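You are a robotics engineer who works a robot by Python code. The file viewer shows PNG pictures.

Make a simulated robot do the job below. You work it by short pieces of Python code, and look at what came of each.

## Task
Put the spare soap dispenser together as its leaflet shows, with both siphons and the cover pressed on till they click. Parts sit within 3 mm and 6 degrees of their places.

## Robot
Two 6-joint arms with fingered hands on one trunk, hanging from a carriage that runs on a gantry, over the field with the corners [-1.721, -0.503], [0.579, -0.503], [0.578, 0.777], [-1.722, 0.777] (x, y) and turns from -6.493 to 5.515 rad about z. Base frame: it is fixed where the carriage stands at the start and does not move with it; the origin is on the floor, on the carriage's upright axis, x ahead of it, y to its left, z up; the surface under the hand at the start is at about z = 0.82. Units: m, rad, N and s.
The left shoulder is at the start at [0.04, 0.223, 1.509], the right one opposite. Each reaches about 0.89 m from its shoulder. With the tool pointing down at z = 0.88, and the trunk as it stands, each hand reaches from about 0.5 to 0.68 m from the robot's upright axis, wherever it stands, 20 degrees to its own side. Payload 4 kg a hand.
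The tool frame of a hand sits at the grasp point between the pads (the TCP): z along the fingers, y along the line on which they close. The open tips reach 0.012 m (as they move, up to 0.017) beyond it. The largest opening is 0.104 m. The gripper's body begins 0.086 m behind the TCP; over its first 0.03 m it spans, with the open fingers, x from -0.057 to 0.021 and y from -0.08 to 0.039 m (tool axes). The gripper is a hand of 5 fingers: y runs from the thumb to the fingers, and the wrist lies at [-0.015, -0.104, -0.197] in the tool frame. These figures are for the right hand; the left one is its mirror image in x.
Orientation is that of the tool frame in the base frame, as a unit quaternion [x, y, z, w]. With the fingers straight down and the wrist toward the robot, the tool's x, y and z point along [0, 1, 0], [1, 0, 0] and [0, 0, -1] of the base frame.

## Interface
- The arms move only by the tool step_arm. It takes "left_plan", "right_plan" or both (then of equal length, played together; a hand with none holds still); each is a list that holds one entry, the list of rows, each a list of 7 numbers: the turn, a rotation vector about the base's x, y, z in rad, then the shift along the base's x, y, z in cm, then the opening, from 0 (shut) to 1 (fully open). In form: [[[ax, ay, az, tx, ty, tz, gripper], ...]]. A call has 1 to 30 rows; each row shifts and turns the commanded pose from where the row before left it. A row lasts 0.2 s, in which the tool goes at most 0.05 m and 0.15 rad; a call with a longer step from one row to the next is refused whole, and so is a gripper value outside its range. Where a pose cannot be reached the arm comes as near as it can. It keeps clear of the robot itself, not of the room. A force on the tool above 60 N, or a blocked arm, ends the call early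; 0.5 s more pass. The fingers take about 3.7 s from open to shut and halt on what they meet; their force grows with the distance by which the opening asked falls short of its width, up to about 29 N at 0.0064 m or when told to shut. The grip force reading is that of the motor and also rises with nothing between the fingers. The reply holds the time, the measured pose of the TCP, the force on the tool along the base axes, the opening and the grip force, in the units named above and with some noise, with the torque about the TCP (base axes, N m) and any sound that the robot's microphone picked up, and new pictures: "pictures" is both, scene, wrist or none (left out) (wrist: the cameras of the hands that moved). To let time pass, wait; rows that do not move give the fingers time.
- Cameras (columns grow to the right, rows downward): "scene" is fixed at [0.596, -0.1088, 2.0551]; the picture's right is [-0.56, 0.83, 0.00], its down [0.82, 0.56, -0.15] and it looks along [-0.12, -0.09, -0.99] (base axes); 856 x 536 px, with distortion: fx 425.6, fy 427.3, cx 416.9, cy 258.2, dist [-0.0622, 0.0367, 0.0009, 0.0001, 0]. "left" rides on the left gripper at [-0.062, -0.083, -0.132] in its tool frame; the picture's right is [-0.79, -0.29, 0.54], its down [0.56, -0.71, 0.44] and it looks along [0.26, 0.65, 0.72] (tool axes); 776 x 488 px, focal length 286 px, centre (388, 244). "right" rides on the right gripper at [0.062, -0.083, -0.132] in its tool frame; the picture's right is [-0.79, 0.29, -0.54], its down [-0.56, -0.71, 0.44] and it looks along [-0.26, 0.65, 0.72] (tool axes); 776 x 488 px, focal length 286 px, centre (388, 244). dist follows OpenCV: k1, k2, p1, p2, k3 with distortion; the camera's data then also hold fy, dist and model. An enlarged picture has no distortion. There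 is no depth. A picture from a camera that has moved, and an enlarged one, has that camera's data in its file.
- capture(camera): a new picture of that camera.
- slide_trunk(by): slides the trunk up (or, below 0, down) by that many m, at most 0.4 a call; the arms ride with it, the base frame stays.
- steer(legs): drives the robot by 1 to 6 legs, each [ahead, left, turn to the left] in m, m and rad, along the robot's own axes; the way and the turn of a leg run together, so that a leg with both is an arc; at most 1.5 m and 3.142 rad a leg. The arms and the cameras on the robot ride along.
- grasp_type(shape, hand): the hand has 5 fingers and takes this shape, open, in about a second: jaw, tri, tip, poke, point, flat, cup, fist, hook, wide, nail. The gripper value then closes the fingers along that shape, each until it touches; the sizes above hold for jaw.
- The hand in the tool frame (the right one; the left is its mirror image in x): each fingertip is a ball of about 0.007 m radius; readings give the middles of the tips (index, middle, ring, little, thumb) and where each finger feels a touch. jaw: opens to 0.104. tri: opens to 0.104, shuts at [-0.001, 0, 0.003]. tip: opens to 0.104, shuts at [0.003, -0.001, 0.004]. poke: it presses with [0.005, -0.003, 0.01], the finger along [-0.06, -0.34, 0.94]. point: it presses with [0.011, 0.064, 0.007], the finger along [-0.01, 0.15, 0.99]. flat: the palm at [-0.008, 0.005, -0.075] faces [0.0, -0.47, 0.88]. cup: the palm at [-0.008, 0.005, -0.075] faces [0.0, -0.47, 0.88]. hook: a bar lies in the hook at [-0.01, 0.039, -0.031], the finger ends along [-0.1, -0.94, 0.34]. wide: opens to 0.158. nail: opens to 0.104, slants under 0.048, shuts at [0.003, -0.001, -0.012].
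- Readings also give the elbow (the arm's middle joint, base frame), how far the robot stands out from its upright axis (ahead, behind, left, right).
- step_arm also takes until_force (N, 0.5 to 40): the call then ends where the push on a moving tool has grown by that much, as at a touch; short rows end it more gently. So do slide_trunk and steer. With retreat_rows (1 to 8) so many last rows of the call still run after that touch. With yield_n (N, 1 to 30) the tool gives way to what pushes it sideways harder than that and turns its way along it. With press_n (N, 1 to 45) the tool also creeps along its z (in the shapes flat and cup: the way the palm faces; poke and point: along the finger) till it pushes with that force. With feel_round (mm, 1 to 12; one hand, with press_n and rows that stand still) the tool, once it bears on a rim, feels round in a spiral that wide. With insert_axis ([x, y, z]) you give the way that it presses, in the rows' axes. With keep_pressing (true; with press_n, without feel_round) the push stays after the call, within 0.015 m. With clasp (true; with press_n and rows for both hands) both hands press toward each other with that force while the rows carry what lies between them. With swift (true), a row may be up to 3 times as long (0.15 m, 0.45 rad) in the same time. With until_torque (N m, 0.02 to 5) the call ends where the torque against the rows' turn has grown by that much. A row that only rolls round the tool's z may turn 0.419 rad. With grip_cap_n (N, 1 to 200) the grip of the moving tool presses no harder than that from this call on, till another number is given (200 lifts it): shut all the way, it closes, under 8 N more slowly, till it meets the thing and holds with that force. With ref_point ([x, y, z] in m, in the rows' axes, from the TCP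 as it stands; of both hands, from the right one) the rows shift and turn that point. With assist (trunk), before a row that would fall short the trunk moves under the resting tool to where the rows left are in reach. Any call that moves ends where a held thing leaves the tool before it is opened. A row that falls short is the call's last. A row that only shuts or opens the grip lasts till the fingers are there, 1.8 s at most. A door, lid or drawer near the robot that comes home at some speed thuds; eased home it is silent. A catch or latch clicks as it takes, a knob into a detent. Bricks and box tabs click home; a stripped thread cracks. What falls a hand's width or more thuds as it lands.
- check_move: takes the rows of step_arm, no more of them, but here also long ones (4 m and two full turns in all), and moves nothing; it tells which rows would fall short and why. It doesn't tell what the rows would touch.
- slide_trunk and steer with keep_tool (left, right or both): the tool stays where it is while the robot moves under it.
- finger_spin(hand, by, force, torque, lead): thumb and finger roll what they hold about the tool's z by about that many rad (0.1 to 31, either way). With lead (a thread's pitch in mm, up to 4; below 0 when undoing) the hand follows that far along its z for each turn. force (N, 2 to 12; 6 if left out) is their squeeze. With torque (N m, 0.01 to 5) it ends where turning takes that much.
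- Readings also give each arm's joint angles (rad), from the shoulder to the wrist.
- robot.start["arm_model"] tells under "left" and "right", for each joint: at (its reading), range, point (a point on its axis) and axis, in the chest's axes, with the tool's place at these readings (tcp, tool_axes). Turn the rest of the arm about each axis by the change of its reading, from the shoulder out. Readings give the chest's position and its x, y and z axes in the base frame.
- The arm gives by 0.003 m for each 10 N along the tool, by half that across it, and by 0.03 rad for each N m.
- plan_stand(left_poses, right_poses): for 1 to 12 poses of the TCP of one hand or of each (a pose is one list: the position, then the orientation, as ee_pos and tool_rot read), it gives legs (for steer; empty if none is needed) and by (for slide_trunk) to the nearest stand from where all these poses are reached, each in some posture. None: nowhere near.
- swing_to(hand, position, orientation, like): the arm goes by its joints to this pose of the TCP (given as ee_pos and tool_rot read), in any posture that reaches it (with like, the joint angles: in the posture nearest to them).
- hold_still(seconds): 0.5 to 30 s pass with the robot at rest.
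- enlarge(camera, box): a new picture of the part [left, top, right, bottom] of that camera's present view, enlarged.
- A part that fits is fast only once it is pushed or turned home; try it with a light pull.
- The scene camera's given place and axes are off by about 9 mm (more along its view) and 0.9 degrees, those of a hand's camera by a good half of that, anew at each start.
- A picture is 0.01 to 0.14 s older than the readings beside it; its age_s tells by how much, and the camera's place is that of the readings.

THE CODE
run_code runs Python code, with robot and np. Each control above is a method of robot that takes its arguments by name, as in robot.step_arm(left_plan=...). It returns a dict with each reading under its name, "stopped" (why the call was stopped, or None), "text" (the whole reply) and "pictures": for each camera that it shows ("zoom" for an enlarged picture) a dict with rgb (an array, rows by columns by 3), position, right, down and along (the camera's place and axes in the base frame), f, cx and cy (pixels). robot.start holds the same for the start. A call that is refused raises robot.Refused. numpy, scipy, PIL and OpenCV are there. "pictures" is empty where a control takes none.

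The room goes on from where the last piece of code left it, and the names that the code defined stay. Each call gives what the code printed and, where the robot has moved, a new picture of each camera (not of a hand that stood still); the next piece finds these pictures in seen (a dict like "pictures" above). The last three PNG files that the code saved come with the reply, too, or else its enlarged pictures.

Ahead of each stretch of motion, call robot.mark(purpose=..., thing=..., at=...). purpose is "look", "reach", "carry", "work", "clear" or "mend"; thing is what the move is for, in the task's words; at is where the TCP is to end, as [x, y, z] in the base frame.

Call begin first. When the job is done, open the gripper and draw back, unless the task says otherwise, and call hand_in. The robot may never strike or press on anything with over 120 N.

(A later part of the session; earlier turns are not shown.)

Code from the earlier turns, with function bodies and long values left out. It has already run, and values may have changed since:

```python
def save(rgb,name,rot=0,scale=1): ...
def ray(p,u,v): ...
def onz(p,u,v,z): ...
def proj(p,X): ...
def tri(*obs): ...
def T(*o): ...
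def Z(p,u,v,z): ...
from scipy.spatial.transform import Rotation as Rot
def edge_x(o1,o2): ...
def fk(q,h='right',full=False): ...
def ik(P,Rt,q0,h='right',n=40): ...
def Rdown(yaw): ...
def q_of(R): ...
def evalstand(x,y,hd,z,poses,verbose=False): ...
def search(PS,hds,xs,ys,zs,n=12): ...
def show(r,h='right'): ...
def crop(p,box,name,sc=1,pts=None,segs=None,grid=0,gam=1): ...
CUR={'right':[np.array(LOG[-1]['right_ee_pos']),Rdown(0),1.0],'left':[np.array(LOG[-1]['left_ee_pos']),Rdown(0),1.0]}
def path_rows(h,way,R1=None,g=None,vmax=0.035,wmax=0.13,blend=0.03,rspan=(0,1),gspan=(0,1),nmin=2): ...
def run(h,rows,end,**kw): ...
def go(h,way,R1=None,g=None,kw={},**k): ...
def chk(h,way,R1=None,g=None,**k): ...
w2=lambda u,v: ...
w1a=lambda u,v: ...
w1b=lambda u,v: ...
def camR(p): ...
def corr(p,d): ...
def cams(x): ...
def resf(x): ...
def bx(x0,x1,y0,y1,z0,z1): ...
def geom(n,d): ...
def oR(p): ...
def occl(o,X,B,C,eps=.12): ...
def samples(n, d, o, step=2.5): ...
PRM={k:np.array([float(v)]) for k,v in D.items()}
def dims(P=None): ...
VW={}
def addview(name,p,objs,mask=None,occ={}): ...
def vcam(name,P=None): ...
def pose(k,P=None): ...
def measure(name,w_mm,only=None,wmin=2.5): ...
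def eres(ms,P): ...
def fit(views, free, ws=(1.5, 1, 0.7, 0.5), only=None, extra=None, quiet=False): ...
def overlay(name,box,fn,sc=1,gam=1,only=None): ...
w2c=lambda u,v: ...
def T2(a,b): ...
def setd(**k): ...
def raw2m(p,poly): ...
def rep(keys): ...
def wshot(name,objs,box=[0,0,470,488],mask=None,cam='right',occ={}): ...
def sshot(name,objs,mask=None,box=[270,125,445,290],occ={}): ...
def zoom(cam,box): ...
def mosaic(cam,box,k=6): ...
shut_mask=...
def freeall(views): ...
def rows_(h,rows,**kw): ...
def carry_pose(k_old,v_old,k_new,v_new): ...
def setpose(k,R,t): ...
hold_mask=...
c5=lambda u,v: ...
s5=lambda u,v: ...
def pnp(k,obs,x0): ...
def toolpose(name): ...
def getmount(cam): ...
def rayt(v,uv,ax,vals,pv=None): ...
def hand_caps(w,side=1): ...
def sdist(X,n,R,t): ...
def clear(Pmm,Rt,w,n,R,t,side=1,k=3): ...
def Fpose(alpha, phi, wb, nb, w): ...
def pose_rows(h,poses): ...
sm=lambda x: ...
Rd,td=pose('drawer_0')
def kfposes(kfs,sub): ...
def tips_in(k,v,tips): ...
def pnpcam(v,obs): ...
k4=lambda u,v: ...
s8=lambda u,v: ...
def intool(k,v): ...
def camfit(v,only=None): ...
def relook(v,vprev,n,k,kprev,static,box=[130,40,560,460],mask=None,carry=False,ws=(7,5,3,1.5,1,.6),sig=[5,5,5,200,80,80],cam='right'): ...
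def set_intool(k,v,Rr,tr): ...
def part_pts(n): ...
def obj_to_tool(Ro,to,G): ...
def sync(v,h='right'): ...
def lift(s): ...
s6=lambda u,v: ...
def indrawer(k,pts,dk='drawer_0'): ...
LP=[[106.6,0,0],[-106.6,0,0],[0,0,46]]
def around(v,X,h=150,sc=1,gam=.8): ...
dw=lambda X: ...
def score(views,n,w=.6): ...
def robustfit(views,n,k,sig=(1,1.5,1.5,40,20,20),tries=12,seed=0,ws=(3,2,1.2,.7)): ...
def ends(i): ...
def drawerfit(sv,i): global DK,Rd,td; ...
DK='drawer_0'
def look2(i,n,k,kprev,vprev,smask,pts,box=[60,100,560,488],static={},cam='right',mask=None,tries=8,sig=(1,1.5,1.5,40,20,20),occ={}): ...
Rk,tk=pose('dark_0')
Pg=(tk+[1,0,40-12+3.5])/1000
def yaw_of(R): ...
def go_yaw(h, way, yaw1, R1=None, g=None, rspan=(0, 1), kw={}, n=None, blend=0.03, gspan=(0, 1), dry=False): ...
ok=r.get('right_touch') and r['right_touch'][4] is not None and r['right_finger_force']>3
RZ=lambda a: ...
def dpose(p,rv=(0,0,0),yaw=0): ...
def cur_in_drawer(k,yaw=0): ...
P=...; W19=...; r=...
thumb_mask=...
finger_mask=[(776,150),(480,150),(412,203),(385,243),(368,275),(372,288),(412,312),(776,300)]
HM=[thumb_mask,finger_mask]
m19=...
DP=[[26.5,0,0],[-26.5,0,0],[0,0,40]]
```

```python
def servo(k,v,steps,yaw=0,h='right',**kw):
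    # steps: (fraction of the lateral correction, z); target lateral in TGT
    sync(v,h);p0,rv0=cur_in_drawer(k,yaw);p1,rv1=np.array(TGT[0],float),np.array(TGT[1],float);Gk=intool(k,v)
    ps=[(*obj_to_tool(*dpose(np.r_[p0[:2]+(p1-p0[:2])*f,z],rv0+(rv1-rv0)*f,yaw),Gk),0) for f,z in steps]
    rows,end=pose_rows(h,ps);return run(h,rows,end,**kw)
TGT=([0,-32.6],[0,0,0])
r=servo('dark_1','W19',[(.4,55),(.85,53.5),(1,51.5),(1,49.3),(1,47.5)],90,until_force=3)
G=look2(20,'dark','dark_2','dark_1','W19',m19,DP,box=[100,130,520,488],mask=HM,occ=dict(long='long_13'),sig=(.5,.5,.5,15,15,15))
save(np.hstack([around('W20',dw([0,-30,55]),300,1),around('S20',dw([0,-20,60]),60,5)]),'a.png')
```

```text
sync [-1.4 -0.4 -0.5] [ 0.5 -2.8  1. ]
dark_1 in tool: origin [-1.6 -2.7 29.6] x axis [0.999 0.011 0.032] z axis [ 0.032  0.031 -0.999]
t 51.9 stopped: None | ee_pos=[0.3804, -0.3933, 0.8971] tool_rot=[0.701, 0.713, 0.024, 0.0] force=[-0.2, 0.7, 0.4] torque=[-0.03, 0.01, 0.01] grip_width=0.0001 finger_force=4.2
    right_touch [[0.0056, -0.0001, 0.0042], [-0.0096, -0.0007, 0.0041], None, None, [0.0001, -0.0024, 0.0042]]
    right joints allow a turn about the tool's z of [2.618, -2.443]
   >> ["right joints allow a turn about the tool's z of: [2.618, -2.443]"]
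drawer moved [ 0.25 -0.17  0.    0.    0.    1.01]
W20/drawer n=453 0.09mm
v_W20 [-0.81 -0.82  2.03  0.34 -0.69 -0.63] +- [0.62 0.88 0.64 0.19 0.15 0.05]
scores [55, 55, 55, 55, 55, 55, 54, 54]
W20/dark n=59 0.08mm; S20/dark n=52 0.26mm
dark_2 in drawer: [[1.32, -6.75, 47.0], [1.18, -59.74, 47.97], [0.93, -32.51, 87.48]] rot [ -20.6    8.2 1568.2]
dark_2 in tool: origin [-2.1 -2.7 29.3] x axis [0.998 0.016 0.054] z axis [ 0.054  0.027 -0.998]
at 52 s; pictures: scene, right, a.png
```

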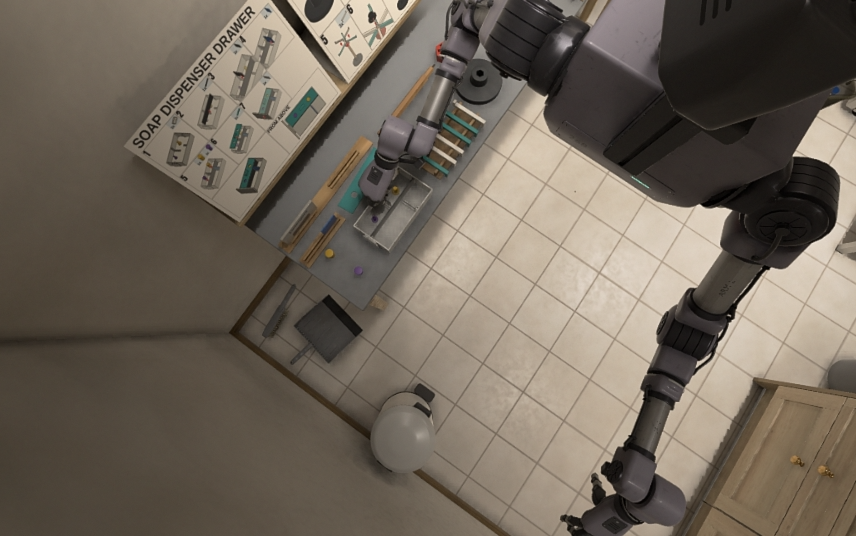

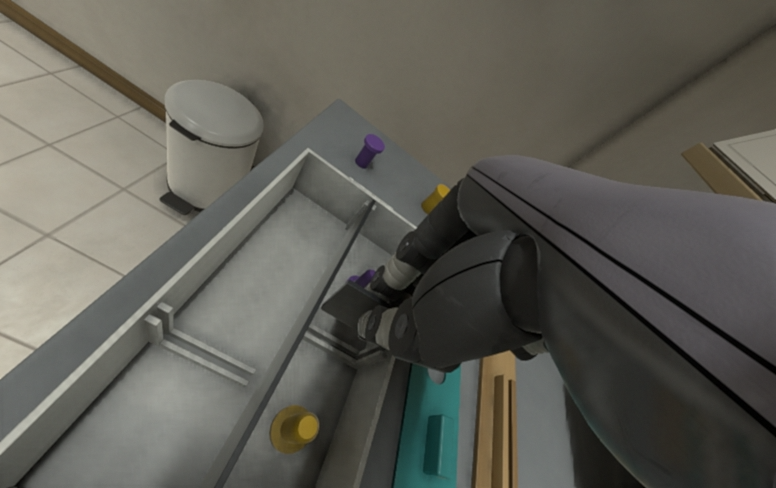

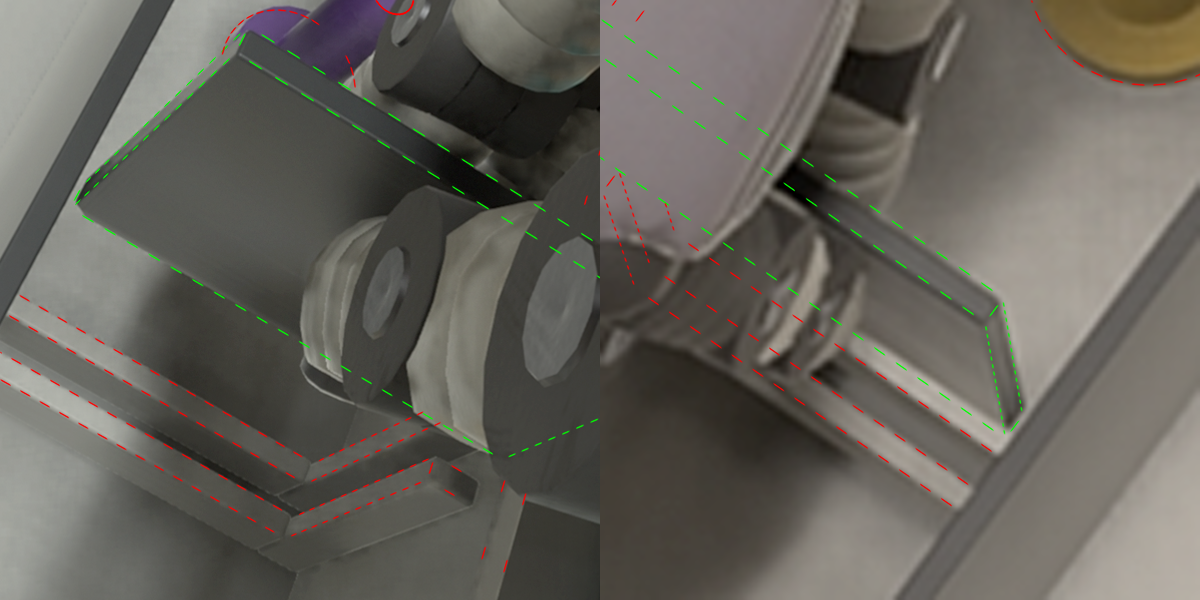

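```python
TGT=([0,-32.7],[5,0,0])
r=servo('dark_2','W20',[(.7,47.2),(1,46.6),(1,45.6),(1,44.2),(1,42.5)],90,until_force=2)
G=look2(21,'dark','dark_3','dark_2','W20',m19,DP,box=[100,130,520,488],mask=HM,occ=dict(long='long_13'),sig=(.5,.5,.5,15,25,15))
save(np.hstack([around('W21',dw([0,-30,55]),300,1),around('S21',dw([0,-20,60]),60,5)]),'a.png')
```

```text
sync [ 1.1 -0.3 -0.2] [ 4.  -3.7  3.2]
dark_2 in tool: origin [-2.1 -2.7 29.3] x axis [0.998 0.016 0.054] z axis [ 0.054  0.027 -0.998]
t 53.4 stopped: None | ee_pos=[0.3788, -0.3931, 0.8945] tool_rot=[0.7, 0.713, 0.028, -0.011] force=[-0.8, 0.3, -0.1] torque=[0.0, 0.0, 0.05] grip_width=0.0001 finger_force=4.0
    right_touch [[0.0059, 0.0001, 0.0047], [-0.0098, -0.0001, 0.0038], None, None, [0.0002, -0.0027, 0.004]]
    right joints allow a turn about the tool's z of [2.618, -2.443]
   >> ["right joints allow a turn about the tool's z of: [2.618, -2.443]"]
drawer moved [ 0.25 -0.16  0.    0.    0.    1.02]
W21/drawer n=440 0.09mm
v_W21 [-0.71 -3.76  1.77 -0.52 -0.21  0.19] +- [0.62 0.89 0.64 0.19 0.15 0.05]
scores [57, 57, 57, 57, 57, 57, 57, 57]
W21/dark n=61 0.08mm; S21/dark n=51 0.19mm
dark_3 in drawer: [[-0.35, -6.71, 42.5], [-0.28, -59.71, 42.12], [-0.06, -33.5, 82.31]] rot [  10.5   -0.6 1572.2]
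dark_3 in tool: origin [-2.  -2.5 29.6] x axis [0.999 0.012 0.05 ] z axis [ 0.049  0.028 -0.998]
at 53 s; pictures: scene, right, a.png
```

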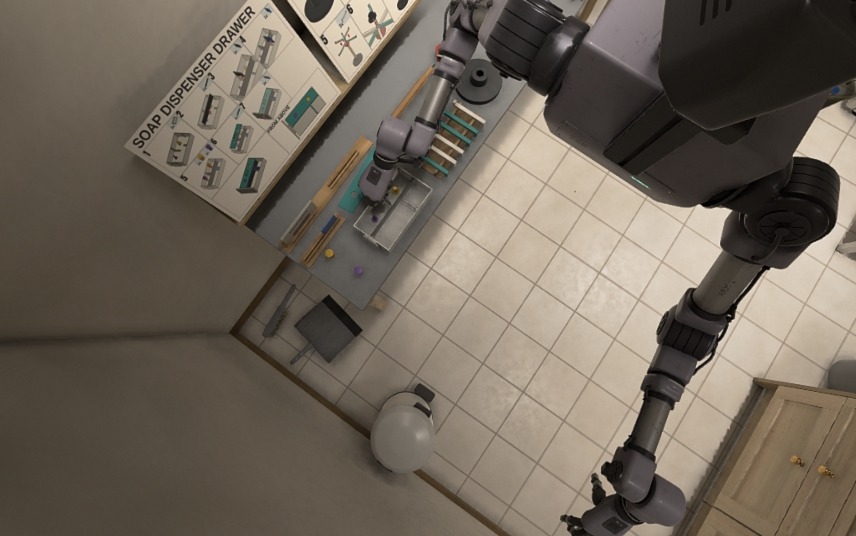

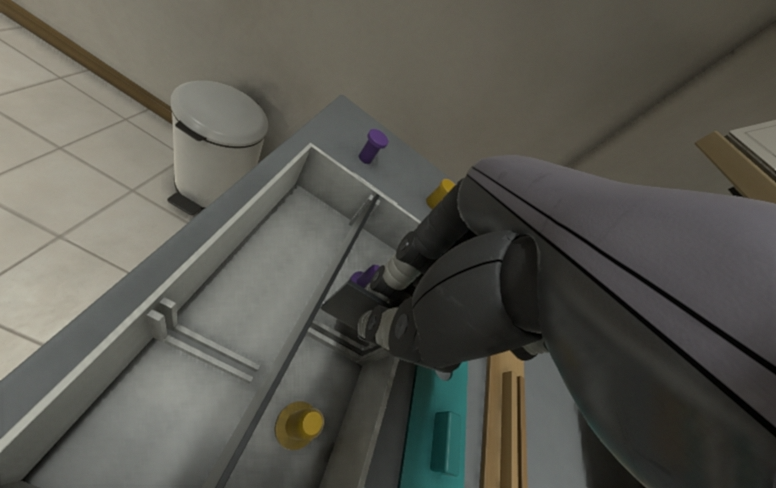

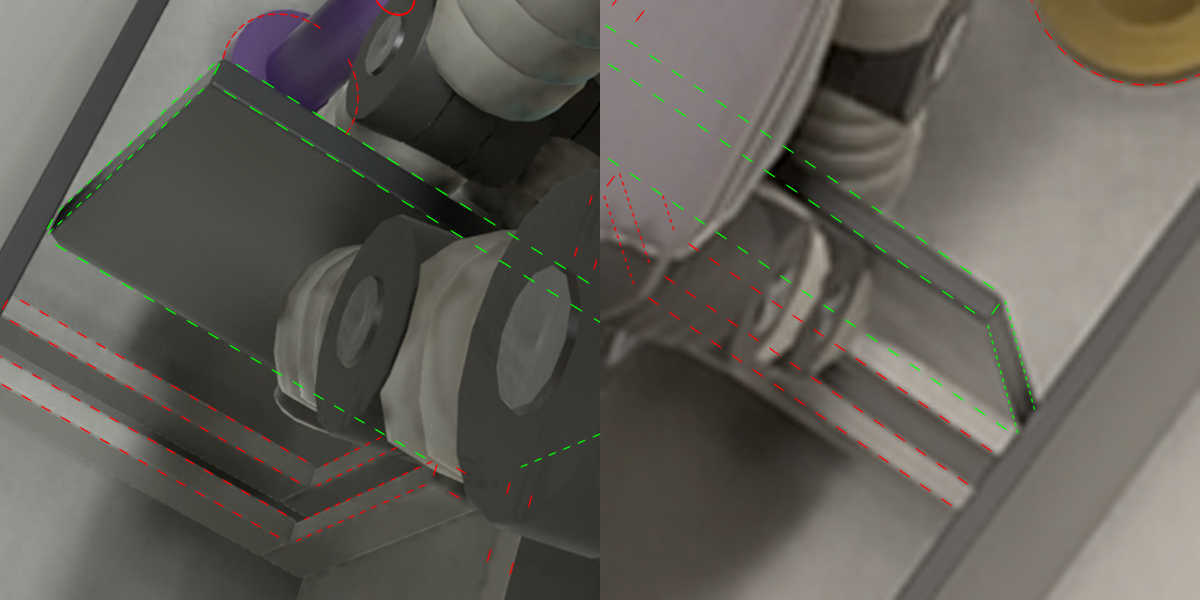

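```python
TGT=([0,-32.8],[2,0,0])
r=servo('dark_3','W21',[(.5,40),(1,36),(1,31),(1,26),(1,21),(1,17),(1,14),(1,11.5),(1,9),(1,6.5),(1,4.5),(1,3),(1,2.2)],90,until_force=3.5)
G=look2(22,'dark','dark_4','dark_3','W21',m19,DP,box=[100,130,520,488],mask=HM,occ=dict(long='long_13'),sig=(.5,.5,.8,15,25,15),tries=5)
save(np.hstack([around('W22',dw([0,-30,25]),300,1),around('S22',dw([0,-20,30]),60,5)]),'a.png')
```

```text
sync [-0.3 -0.5  0.1] [-2.4  5.3 -3.3]
dark_3 in tool: origin [-2.  -2.5 29.6] x axis [0.999 0.012 0.05 ] z axis [ 0.049  0.028 -0.998]
t 56.2 stopped: None | ee_pos=[0.3786, -0.3932, 0.8549] tool_rot=[0.701, 0.712, 0.031, -0.009] force=[-1.2, 1.2, 2.4] torque=[0.0, -0.01, -0.02] grip_width=0.0001 finger_force=4.5
    right_touch [[0.0057, -0.0002, 0.0055], [-0.0103, 0.0003, 0.0038], None, None, [-0.0005, -0.0035, 0.0044]]
    right joints allow a turn about the tool's z of [2.967, -2.793]
   >> ["right joints allow a turn about the tool's z of: [2.967, -2.793]"]
drawer moved [ 0.24 -0.17  0.    0.    0.    0.95]
W22/drawer n=334 0.07mm
v_W22 [-3.79  0.28  1.53  0.59 -0.69 -0.1 ] +- [0.61 0.97 0.75 0.17 0.12 0.04]
scores [21, 21, 21, 21, 21]
W22/dark n=13 0.13mm; S22/dark n=26 0.20mm
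dark_4 in drawer: [[-0.59, -5.23, 7.79], [-0.54, -58.22, 6.46], [0.68, -32.73, 47.09]] rot [  44.2    4.8 1571.8]
dark_4 in tool: origin [-1.5 -3.1 26.7] x axis [1.    0.011 0.029] z axis [ 0.028  0.06  -0.998]
at 56 s; pictures: scene, right, a.png
```

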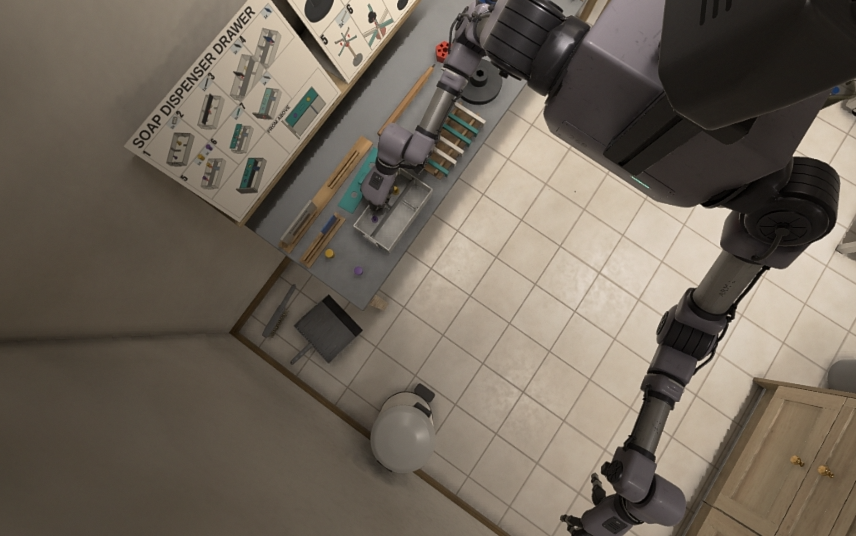

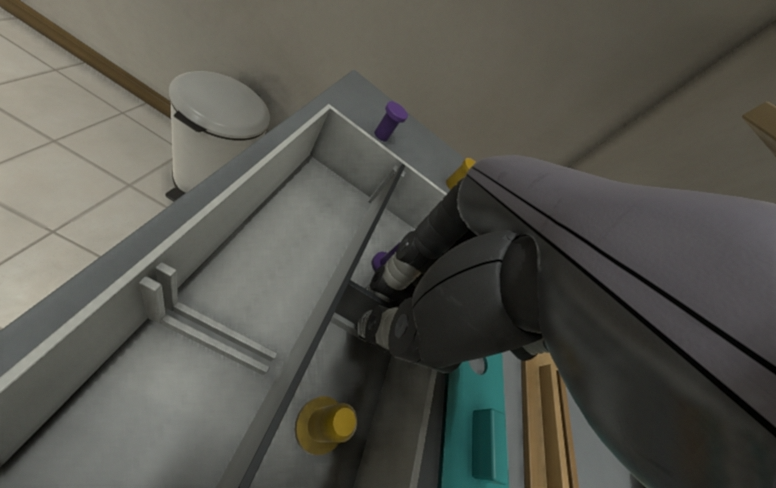

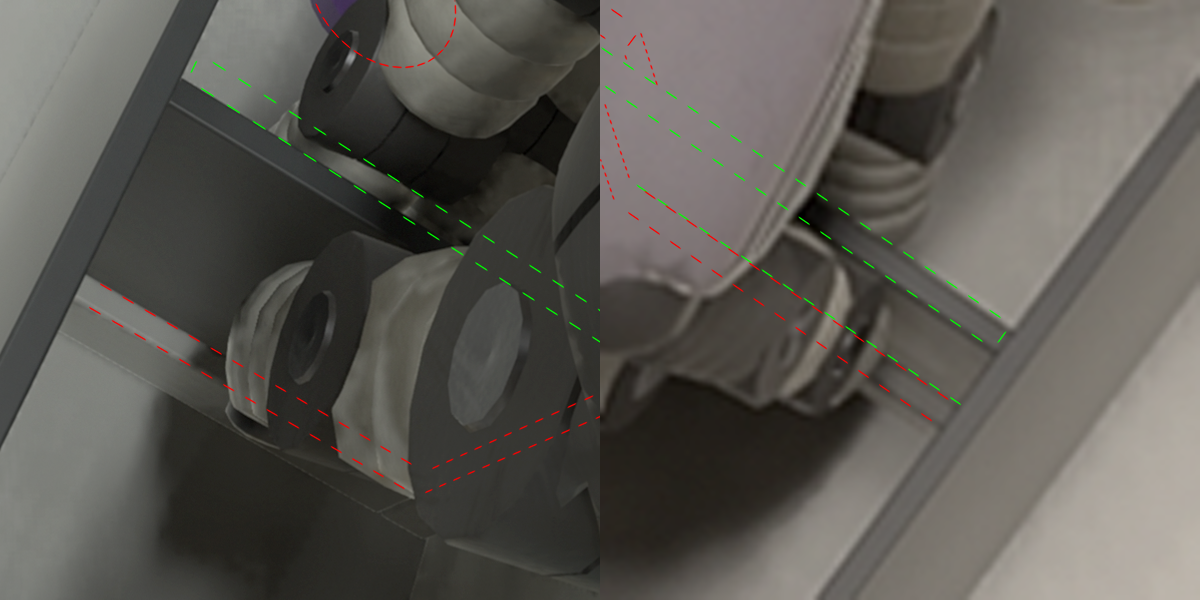

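```python
setpose('dark_4',*dpose([0,-32.7,4],yaw=90))
fit(['W22','S22'],{'dark_4':[.4,0,1,0,0,10]},ws=(1,.6),only=['dark']);indrawer('dark_4',DP,DK);intool('dark_4','W22')
save(np.hstack([around('W22',dw([0,-20,35]),200,1),around('S22',dw([0,-20,30]),40,5)]),'a.png')
```

```text
W22/dark n=18 0.03mm; S22/dark n=16 0.19mm
dark_4 in drawer: [[0.05, -6.2, 4.35], [0.07, -59.2, 4.35], [0.06, -32.7, 44.35]] rot [   0.     0.  1571.1]
dark_4 in tool: origin [-2.6 -2.5 29.5] x axis [0.998 0.011 0.054] z axis [ 0.054  0.029 -0.998]
at 56 s; pictures: a.png
```

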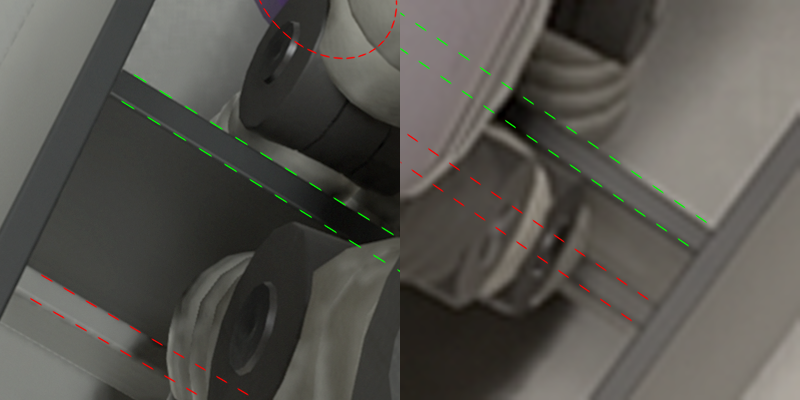

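```python
sync('W22');P=CUR['right'][0]
robot.mark(purpose='clear',thing='dark divider',at=(P+[0,0,.03]).round(4).tolist())
r=rows_('right',[[0,0,0,0,0,0,.16]]);CUR['right'][0]=P-[0,0,.0015];P=CUR['right'][0]
Rk,tk=pose('blue_0');Pg=(tk+[1,-1.2,56-14+4])/1000;print(Pg)
robot.mark(purpose='reach',thing='blue divider',at=Pg.round(4).tolist())
r=go_yaw('right',[P+[0,0,.062],[Pg[0],Pg[1],.917],Pg],-90,rspan=(.12,.85),blend=.025);print(r['right_fingertips'])
W23=wshot('W23',dict(ys='ys_0',blue='blue_0',cover='cover_0',front='front_0'),[100,60,560,488],[shut_mask])
camfit('W23');tips_in('blue_0','W23',r['right_fingertips']);intool('blue_0','W23')
save(np.zeros((8,8,3)),'a.png')
```

```text
sync [0.  0.6 2. ] [ 2.1 -1.6 -0.3]
t 57.8 stopped: None | ee_pos=[0.3797, -0.3927, 0.8534] tool_rot=[0.701, 0.712, 0.031, -0.009] force=[0.5, -0.2, -0.5] torque=[0.02, 0.01, -0.01] grip_width=0.0154 finger_force=0.1
    left_mean force [0.05, 0.21, -0.08]
    right_mean force [-0.09, 0.12, 0.91]
    right joints allow a turn about the tool's z of [2.967, -2.793]
   >> ["right joints allow a turn about the tool's z of: [2.967, -2.793]"]
[ 0.5251 -0.4866  0.8728]
t 61.6 stopped: None | ee_pos=[0.5245, -0.486, 0.8726] tool_rot=[1.0, 0.002, 0.0, 0.0] force=[0.1, 0.2, 0.3] torque=[0.04, 0.02, 0.01] grip_width=0.0154 finger_force=0.0
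    right joints allow a turn about the tool's z of [1.396, -3.142]
   >> ["right joints allow a turn about the tool's z of: [1.396, -3.142]"]
[[0.0069, 0.016, 0.0039], [-0.01, 0.0155, 0.0039], [-0.0255, -0.0076, -0.0561], [-0.0422, -0.0098, -0.0618], [-0.0005, -0.0169, 0.0025]]
W23/ys n=62 0.05mm; W23/blue n=41 0.09mm; W23/cover n=170 0.08mm; W23/front n=70 0.04mm
v_W23 [-1.91  1.57 -1.38  0.56 -0.11 -0.02] +- [0.59 0.54 0.29 0.1  0.12 0.05]
tips in blue_0 [[8.3, -16.8, 42.0], [-8.6, -16.3, 42.1], [0.7, 16.1, 43.4]]
blue_0 in tool: origin [-1.1 -0.8 46. ] x axis [ 1.     0.005 -0.004] z axis [-0.004  0.001 -1.   ]
at 62 s; pictures: scene, right, a.png
```

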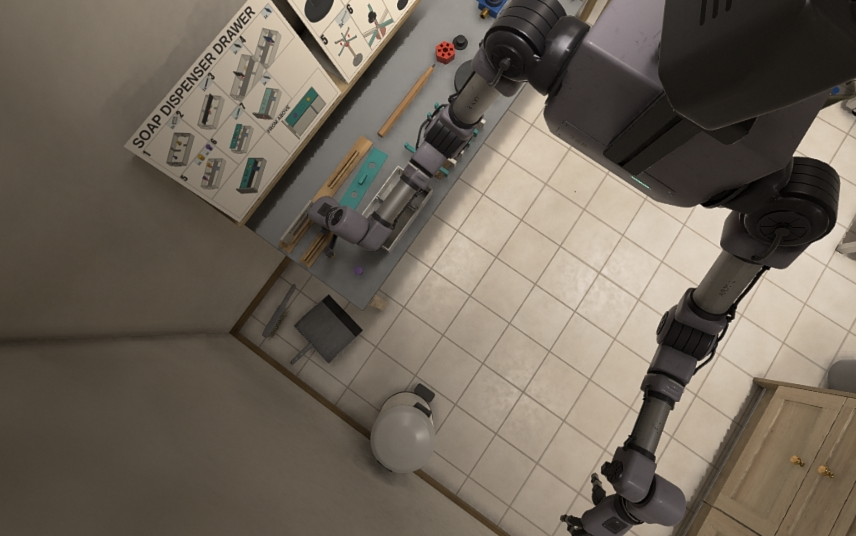

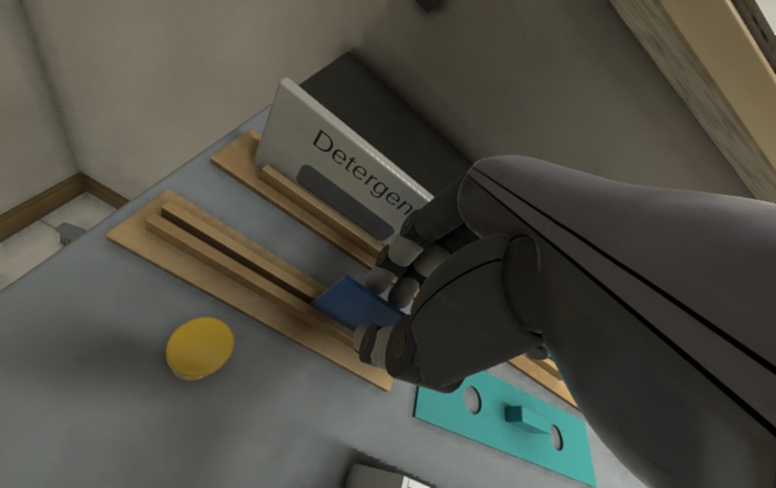

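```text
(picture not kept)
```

```python
sync('W23')
r=rows_('right',[[0,0,0,0,0,0,0]],grip_cap_n=4.5);print(r['right_fingertips'])
ok=r.get('right_touch') and r['right_touch'][4] is not None and r['right_finger_force']>3
OC=dict(long='long_13',dark='dark_4')
if ok:
    G=(Rot.from_rotvec([.03,-.03,.012]).as_matrix()@np.diag([1.,-1,-1]),np.array([-2.3,-2.8,46.]))
    Pn,Rn=obj_to_tool(*dpose([-40,28.5,56],yaw=90),G);P=CUR['right'][0]
    robot.mark(purpose='carry',thing='blue divider',at=(Pn-[0,0,.052]).round(4).tolist())
    r=go_yaw('right',[P+[0,0,.07],Pn+[0,0,.018],Pn],0,Rn,rspan=(.14,.92),blend=.025);print(r['right_fingertips'])
    W24=wshot('W24',dict(drawer=DK,blue='blue_1'),[150,130,520,488],HM,occ=OC)
    S24=sshot('S24',dict(drawer=DK,blue='blue_1'),occ=OC)
    set_intool('blue_1','W24',*G);camfit('W24',['drawer']);set_intool('blue_1','W24',*G)
    overlay('S24',[590,200,1020,700],'b.png',1.6);save(around('W24',dw([-40,35,65]),400,1),'a.png')
```

```text
sync [ 0.3  0.4 -0.1] [0.4 4.  3.6]
t 62.7 stopped: None | ee_pos=[0.525, -0.4859, 0.8726] tool_rot=[1.0, 0.003, 0.0, 0.001] force=[0.2, 0.2, 0.9] torque=[-0.01, -0.02, -0.01] grip_width=0.0001 finger_force=4.5
    left_mean force [-0.14, -0.06, -0.2]
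    right_mean force [-0.02, -0.27, 0.08]
    right_touch [[0.0058, -0.0006, 0.0046], [-0.0099, 0.0006, 0.0039], None, None, [0.0005, -0.0026, 0.0032]]
    right joints allow a turn about the tool's z of [1.396, -3.142]
   >> ["right joints allow a turn about the tool's z of: [1.396, -3.142]"]
[[0.006, 0.0053, 0.0048], [-0.0097, 0.0043, 0.0043], [-0.0259, -0.0074, -0.0565], [-0.0413, -0.0093, -0.0633], [-0.0002, -0.0087, 0.0025]]
t 66.4 stopped: None | ee_pos=[0.3379, -0.3304, 0.9229] tool_rot=[0.702, 0.712, 0.022, -0.001] force=[-0.9, 0.1, 0.4] torque=[0.04, -0.02, -0.01] grip_width=0.0001 finger_force=4.8
    right_touch [[0.0063, -0.0006, 0.0052], [-0.0101, -0.0002, 0.0037], None, None, [0.0002, -0.0034, 0.0043]]
    right joints allow a turn about the tool's z of [2.443, -2.443]
   >> ["right joints allow a turn about the tool's z of: [2.443, -2.443]"]
[[0.0058, 0.0039, 0.005], [-0.0097, 0.0043, 0.0043], [-0.0273, -0.0044, -0.0634], [-0.0431, -0.0076, -0.0686], [-0.0002, -0.0087, 0.0025]]
W24/drawer n=370 0.05mm
v_W24 [-0.47 -1.18  1.26  0.38  0.27 -1.5 ] +- [0.49 0.79 0.53 0.21 0.13 0.05]
at 66 s; pictures: scene, right, b.png, a.png
```

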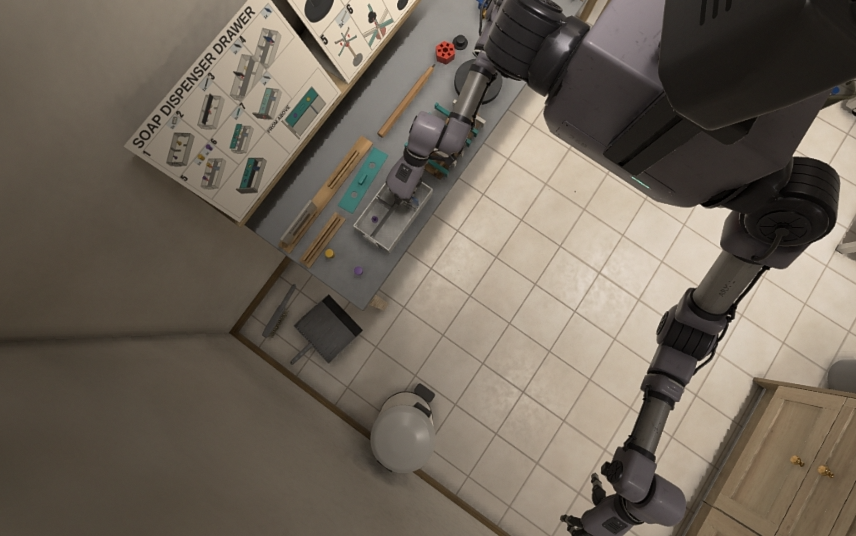

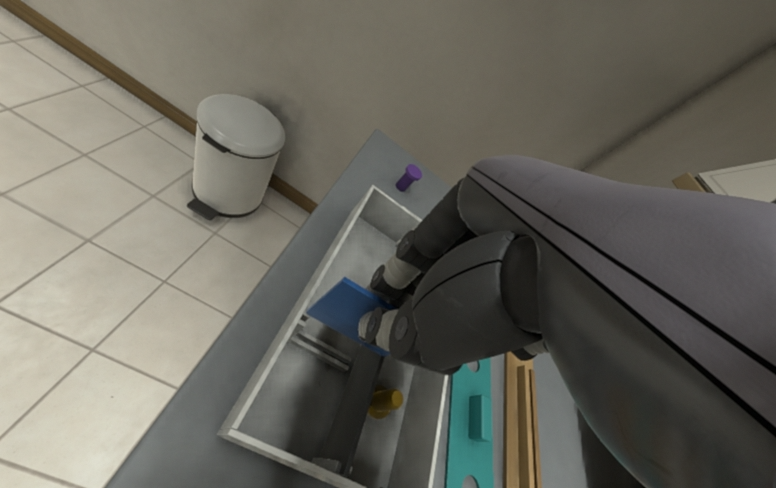

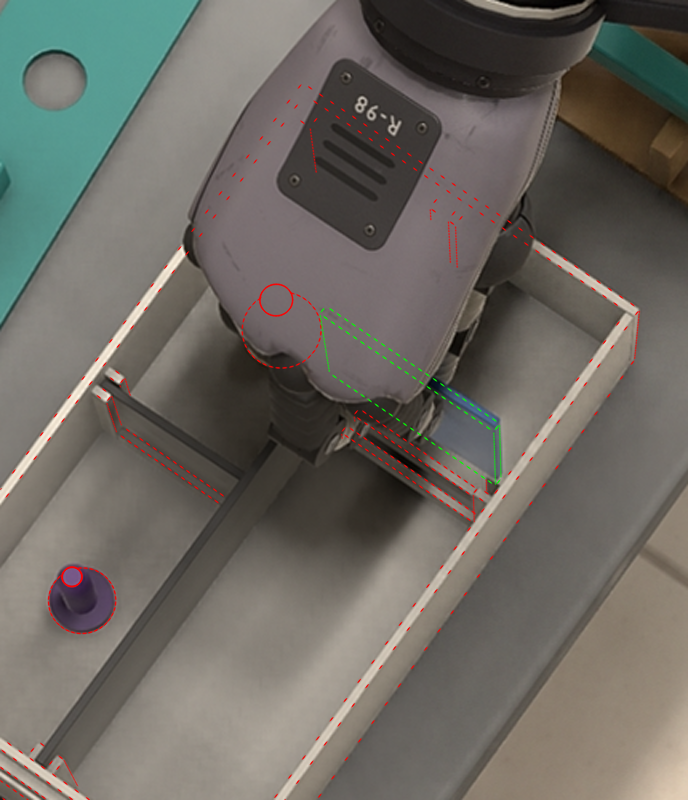

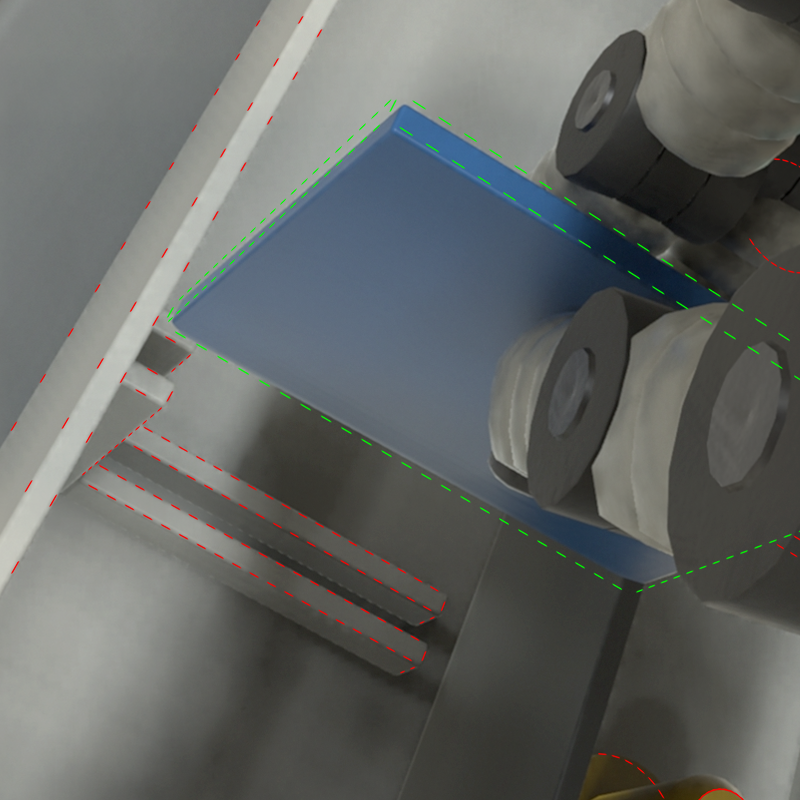

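```python
s7=lambda u,v:(590+u/1.6,200+v/1.6)
m24=[[s7(u,v) for u,v in [(330,0),(230,120),(178,230),(215,320),(262,380),(262,445),(320,475),(370,440),(420,452),(445,415),(425,385),(432,370),(455,375),(495,295),(538,250),(535,190),(600,0)]]]
VW['S24']['mask']=m24
BP=[[30.5,0,0],[-30.5,0,0],[0,0,56]]
VW['W24']['objs']['drawer']=drawerfit('S24',24);camfit('W24',['drawer'])
robustfit(['W24','S24'],'blue','blue_1',sig=(.8,.8,.8,20,20,20));indrawer('blue_1',BP,DK);G=intool('blue_1','W24');rep(['blue_1'])
for v in('W24','S24'): VW[v]['objs']['long']='long_s'
PRM['long_s']=PRM['long_13'].copy();fit(['W24','S24'],{'long_s':[0,1,0,0,0,10]},ws=(1,.6),only=['long']);indrawer('long_s',LP,DK)
save(np.hstack([around('W24',dw([-40,30,65]),300,1),around('S24',dw([-40,45,75]),60,5)]),'a.png')
```

```text
drawer moved [ 0.29 -0.22  0.    0.    0.    1.76]
W24/drawer n=369 0.05mm
v_W24 [-0.05 -1.56  0.69  0.49  0.36 -1.48] +- [0.49 0.79 0.53 0.21 0.13 0.05]
scores [62, 62, 62, 62, 54, 54, 54, 53, 53, 53, 53, 46]
W24/blue n=86 0.06mm; S24/blue n=70 0.30mm
blue_1 in drawer: [[-40.68, 59.2, 56.79], [-39.43, -1.78, 56.33], [-40.88, 28.27, 112.55]] rot [  -5.5  -17.7 1591.1]
blue_1 in tool: origin [-2.5 -2.5 45.1] x axis [ 1.    -0.009  0.027] z axis [ 0.027  0.015 -1.   ]
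blue_1 [ 336.68 -332.92   56.56  -14.81   -7.58 1594.69] +- [0.08 0.08 0.12 1.65 2.26 3.49]
W24/long n=37 0.15mm; S24/long n=54 0.41mm
long_s in drawer: [[106.87, -3.97, 4.13], [-106.33, -4.07, 4.29], [0.31, -4.08, 50.21]] rot [1.3 0.7 0.4]
at 66 s; pictures: a.png
```

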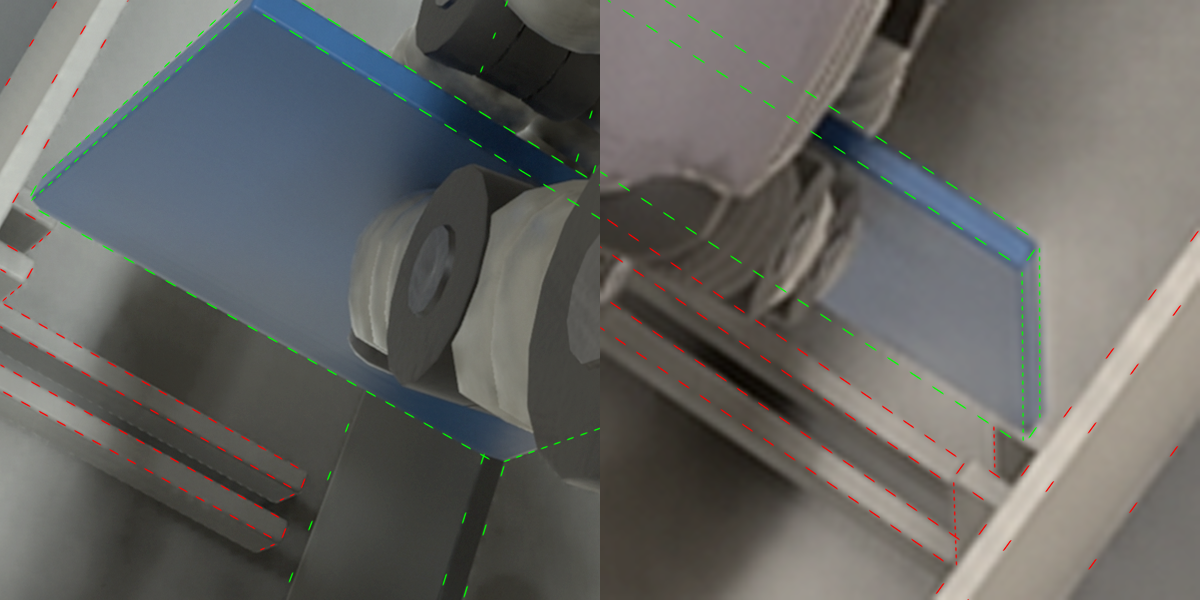

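```python
TGT=([-40,28.5],[0,0,0])
r=servo('blue_1','W24',[(.4,55.5),(.85,54),(1,52),(1,49.8),(1,47.5)],90,until_force=2)
G=look2(25,'blue','blue_2','blue_1','W24',m24,BP,box=[150,130,520,488],mask=HM,occ=OC,sig=(.5,.5,.5,15,15,15))
save(np.hstack([around('W25',dw([-40,30,55]),300,.8),around('S25',dw([-40,45,65]),60,4)]),'a.png')
```

```text
sync [-0.2  0.1 -0.3] [5.3 0.9 0.9]
blue_1 in tool: origin [-2.5 -2.5 45.1] x axis [ 1.    -0.009  0.027] z axis [ 0.027  0.015 -1.   ]
t 67.7 stopped: None | ee_pos=[0.3377, -0.3325, 0.9144] tool_rot=[0.709, 0.706, 0.014, -0.003] force=[0.0, 0.4, -0.2] torque=[0.02, 0.01, -0.01] grip_width=0.0001 finger_force=4.5
    right_touch [[0.0059, 0.0002, 0.0045], [-0.0095, -0.0003, 0.004], None, None, [-0.0001, -0.0024, 0.0027]]
    right joints allow a turn about the tool's z of [2.443, -2.443]
   >> ["right joints allow a turn about the tool's z of: [2.443, -2.443]"]
drawer moved [ 0.29 -0.23  0.    0.    0.    1.92]
W25/drawer n=369 0.05mm
v_W25 [ 1.05 -0.63  0.09  0.71 -0.08 -0.92] +- [0.48 0.8  0.52 0.21 0.12 0.05]
scores [62, 62, 62, 62, 62, 62, 62, 48]
W25/blue n=89 0.07mm; S25/blue n=68 0.27mm
blue_2 in drawer: [[-40.64, 59.73, 48.88], [-42.33, -1.23, 47.48], [-39.29, 27.91, 104.12]] rot [  49.3   12.6 1543.3]
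blue_2 in tool: origin [-1.2 -3.7 44.9] x axis [1.    0.021 0.004] z axis [ 0.003  0.054 -0.999]
at 68 s; pictures: scene, right, a.png
```

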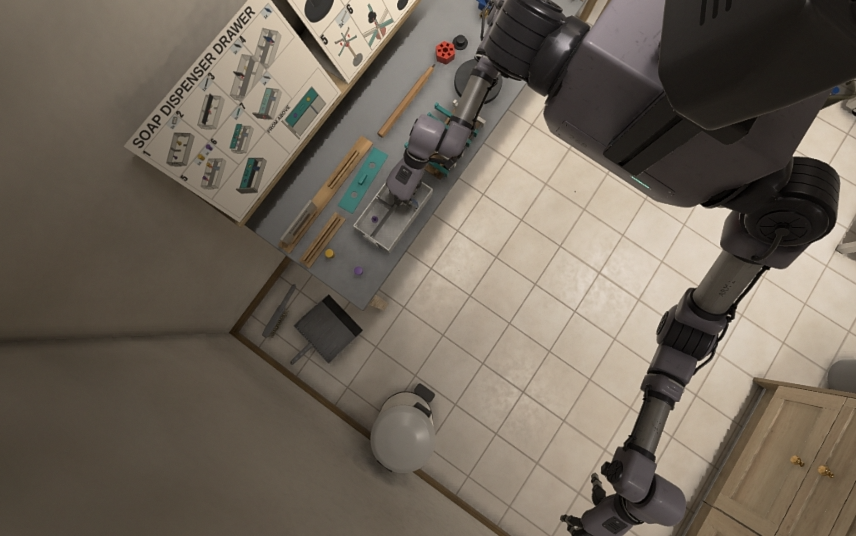

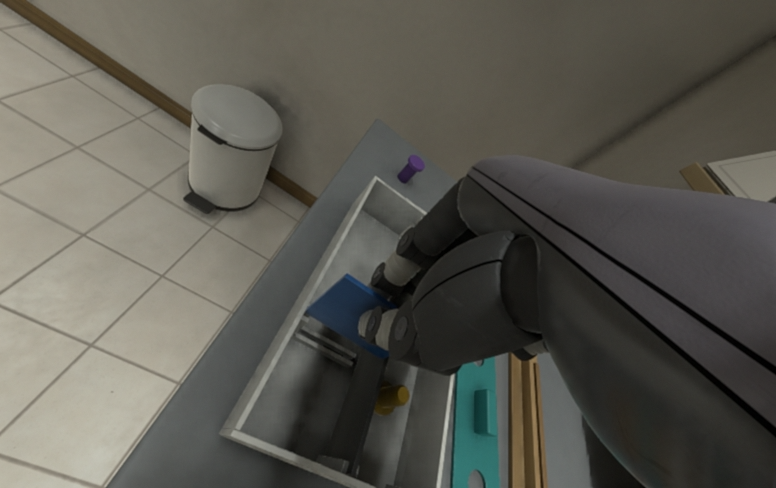

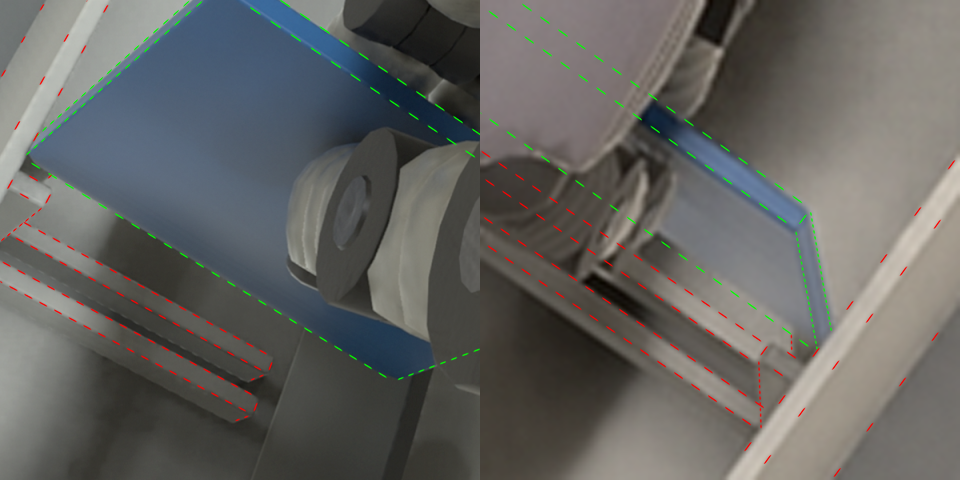

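```python
carry_pose('blue_1','W24','blue_2b','W25');indrawer('blue_2b',BP,DK)
PRM['blue_2b']=.35*PRM['blue_2b']+.65*PRM['blue_2']
TGT=([-40,28.4],[0,0,0])
r=servo('blue_2b','W25',[(.6,48),(1,47.2),(1,46),(1,44.5),(1,43)],90,until_force=2)
G=look2(26,'blue','blue_3','blue_2b','W25',m24,BP,box=[150,130,520,488],mask=HM,occ=OC,sig=(.5,.5,.5,15,15,15))
save(np.hstack([around('W26',dw([-40,35,55]),300,.8),around('S26',dw([-40,45,65]),60,4)]),'a.png')
```

```text
blue_2b in drawer: [[-40.37, 58.48, 47.93], [-40.26, -2.52, 47.96], [-40.33, 28.01, 103.94]] rot [  -0.6    0.1 1572.7]
sync [-0.3 -0.5  0.4] [-0.5 -0.3  2. ]
blue_2b in tool: origin [-1.7 -3.3 45. ] x axis [1.    0.011 0.012] z axis [ 0.012  0.041 -0.999]
t 69.1 stopped: None | ee_pos=[0.3387, -0.3313, 0.9092] tool_rot=[0.704, 0.71, 0.02, 0.009] force=[0.1, 0.2, -0.1] torque=[-0.02, -0.01, -0.03] grip_width=0.0001 finger_force=4.4
    right_touch [[0.0054, -0.0001, 0.0042], [-0.0101, 0.0003, 0.0041], None, None, [0.0, -0.0029, 0.0033]]
    right joints allow a turn about the tool's z of [2.618, -2.443]
   >> ["right joints allow a turn about the tool's z of: [2.618, -2.443]"]
drawer moved [ 0.29 -0.23  0.    0.    0.    1.86]
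W26/drawer n=357 0.05mm
v_W26 [ 1.11 -3.41  0.61  0.74  0.02  0.03] +- [0.5  0.79 0.53 0.2  0.13 0.05]
scores [60, 60, 60, 60, 60, 60, 60, 60]
W26/blue n=84 0.06mm; S26/blue n=66 0.29mm
blue_3 in drawer: [[-40.17, 59.36, 43.48], [-41.1, -1.63, 42.87], [-39.73, 28.29, 99.17]] rot [  20.7    4.8 1555.7]
blue_3 in tool: origin [-1.3 -3.9 44.8] x axis [1.    0.024 0.007] z axis [ 0.005  0.057 -0.998]
at 69 s; pictures: scene, right, a.png
```

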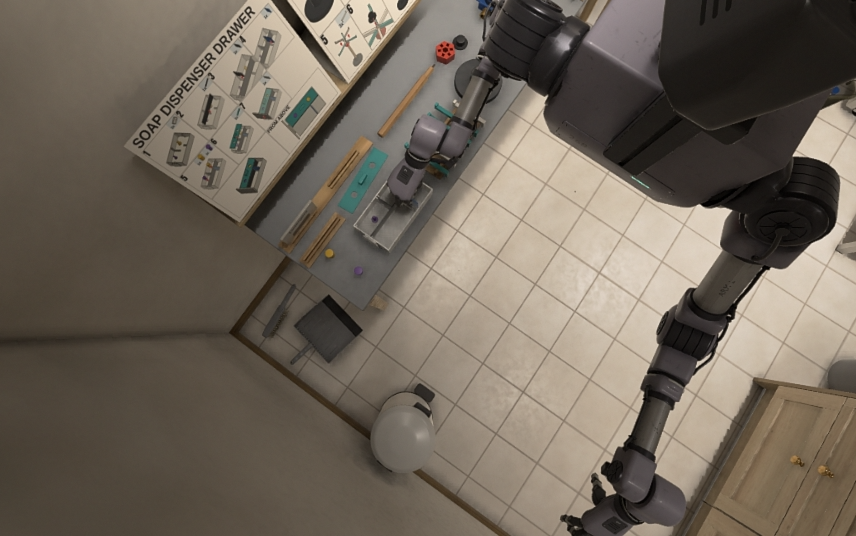

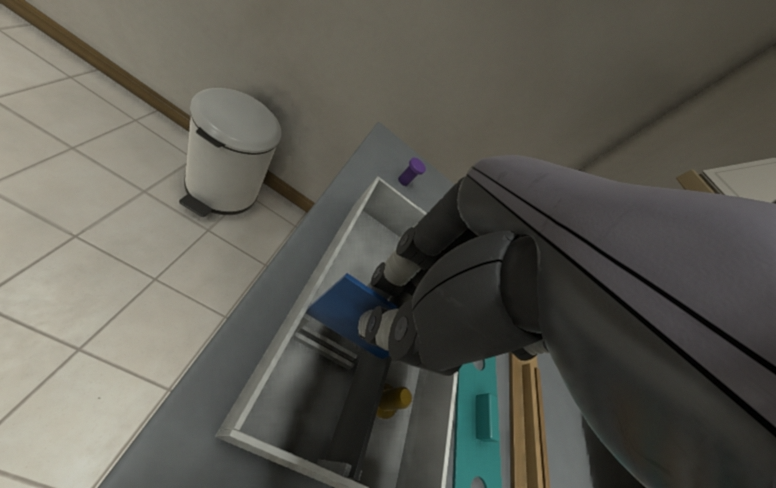

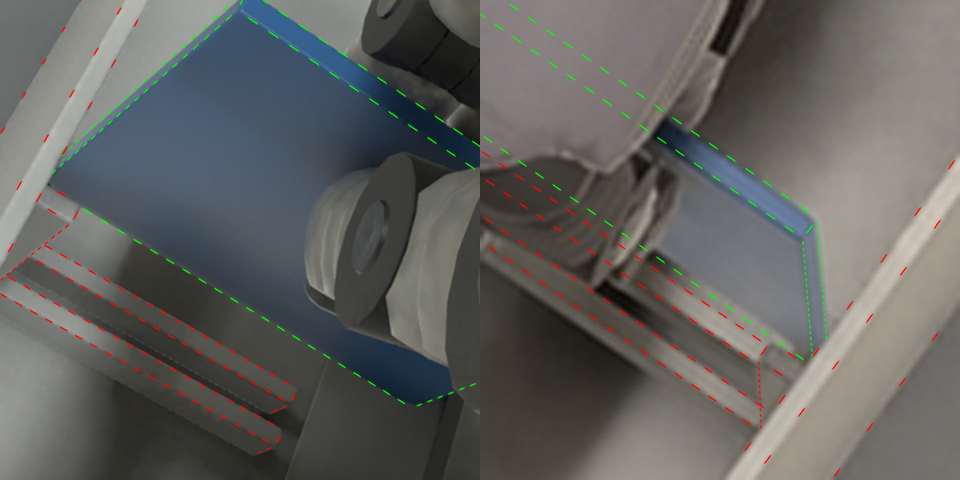

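```python
TGT=([-40,28.5],[0,0,0])
r=servo('blue_3','W26',[(.5,41),(1,37),(1,32),(1,27),(1,22),(1,17.5),(1,14.5)],90,until_force=3)
G=look2(27,'blue','blue_4','blue_3','W26',m24,BP,box=[130,100,520,488],mask=HM,occ=OC,sig=(.4,.4,.4,10,10,10),tries=5)
save(np.hstack([around('W27',dw([-40,30,25]),300,.8),around('S27',dw([-40,45,35]),60,4)]),'a.png')
```

```text
sync [-0.  -0.1 -0. ] [ 3.6  0.1 -2.2]
blue_3 in tool: origin [-1.3 -3.9 44.8] x axis [1.    0.024 0.007] z axis [ 0.005  0.057 -0.998]
t 70.9 stopped: None | ee_pos=[0.3387, -0.3316, 0.88] tool_rot=[0.698, 0.715, 0.02, 0.021] force=[-0.4, 0.3, 0.2] torque=[-0.05, 0.02, -0.01] grip_width=0.0001 finger_force=4.7
    right_touch [[0.006, -0.0002, 0.0036], [-0.0106, 0.0001, 0.0036], None, None, [-0.0005, -0.0029, 0.0028]]
    right joints allow a turn about the tool's z of [2.793, -2.618]
   >> ["right joints allow a turn about the tool's z of: [2.793, -2.618]"]
drawer moved [ 0.29 -0.22  0.    0.    0.    1.75]
W27/drawer n=306 0.05mm
v_W27 [-0.91 -2.94 -0.08  0.5  -0.56 -0.67] +- [0.45 0.75 0.53 0.17 0.1  0.05]
scores [51, 51, 51, 49, 40]
W27/blue n=62 0.05mm; S27/blue n=47 0.32mm
blue_4 in drawer: [[-39.88, 58.8, 13.92], [-39.0, -2.2, 13.9], [-39.12, 28.29, 69.91]] rot [   4.7    4.4 1585.1]
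blue_4 in tool: origin [-1.4 -4.  44.9] x axis [1.    0.008 0.   ] z axis [-0.     0.064 -0.998]
at 71 s; pictures: scene, right, a.png
```

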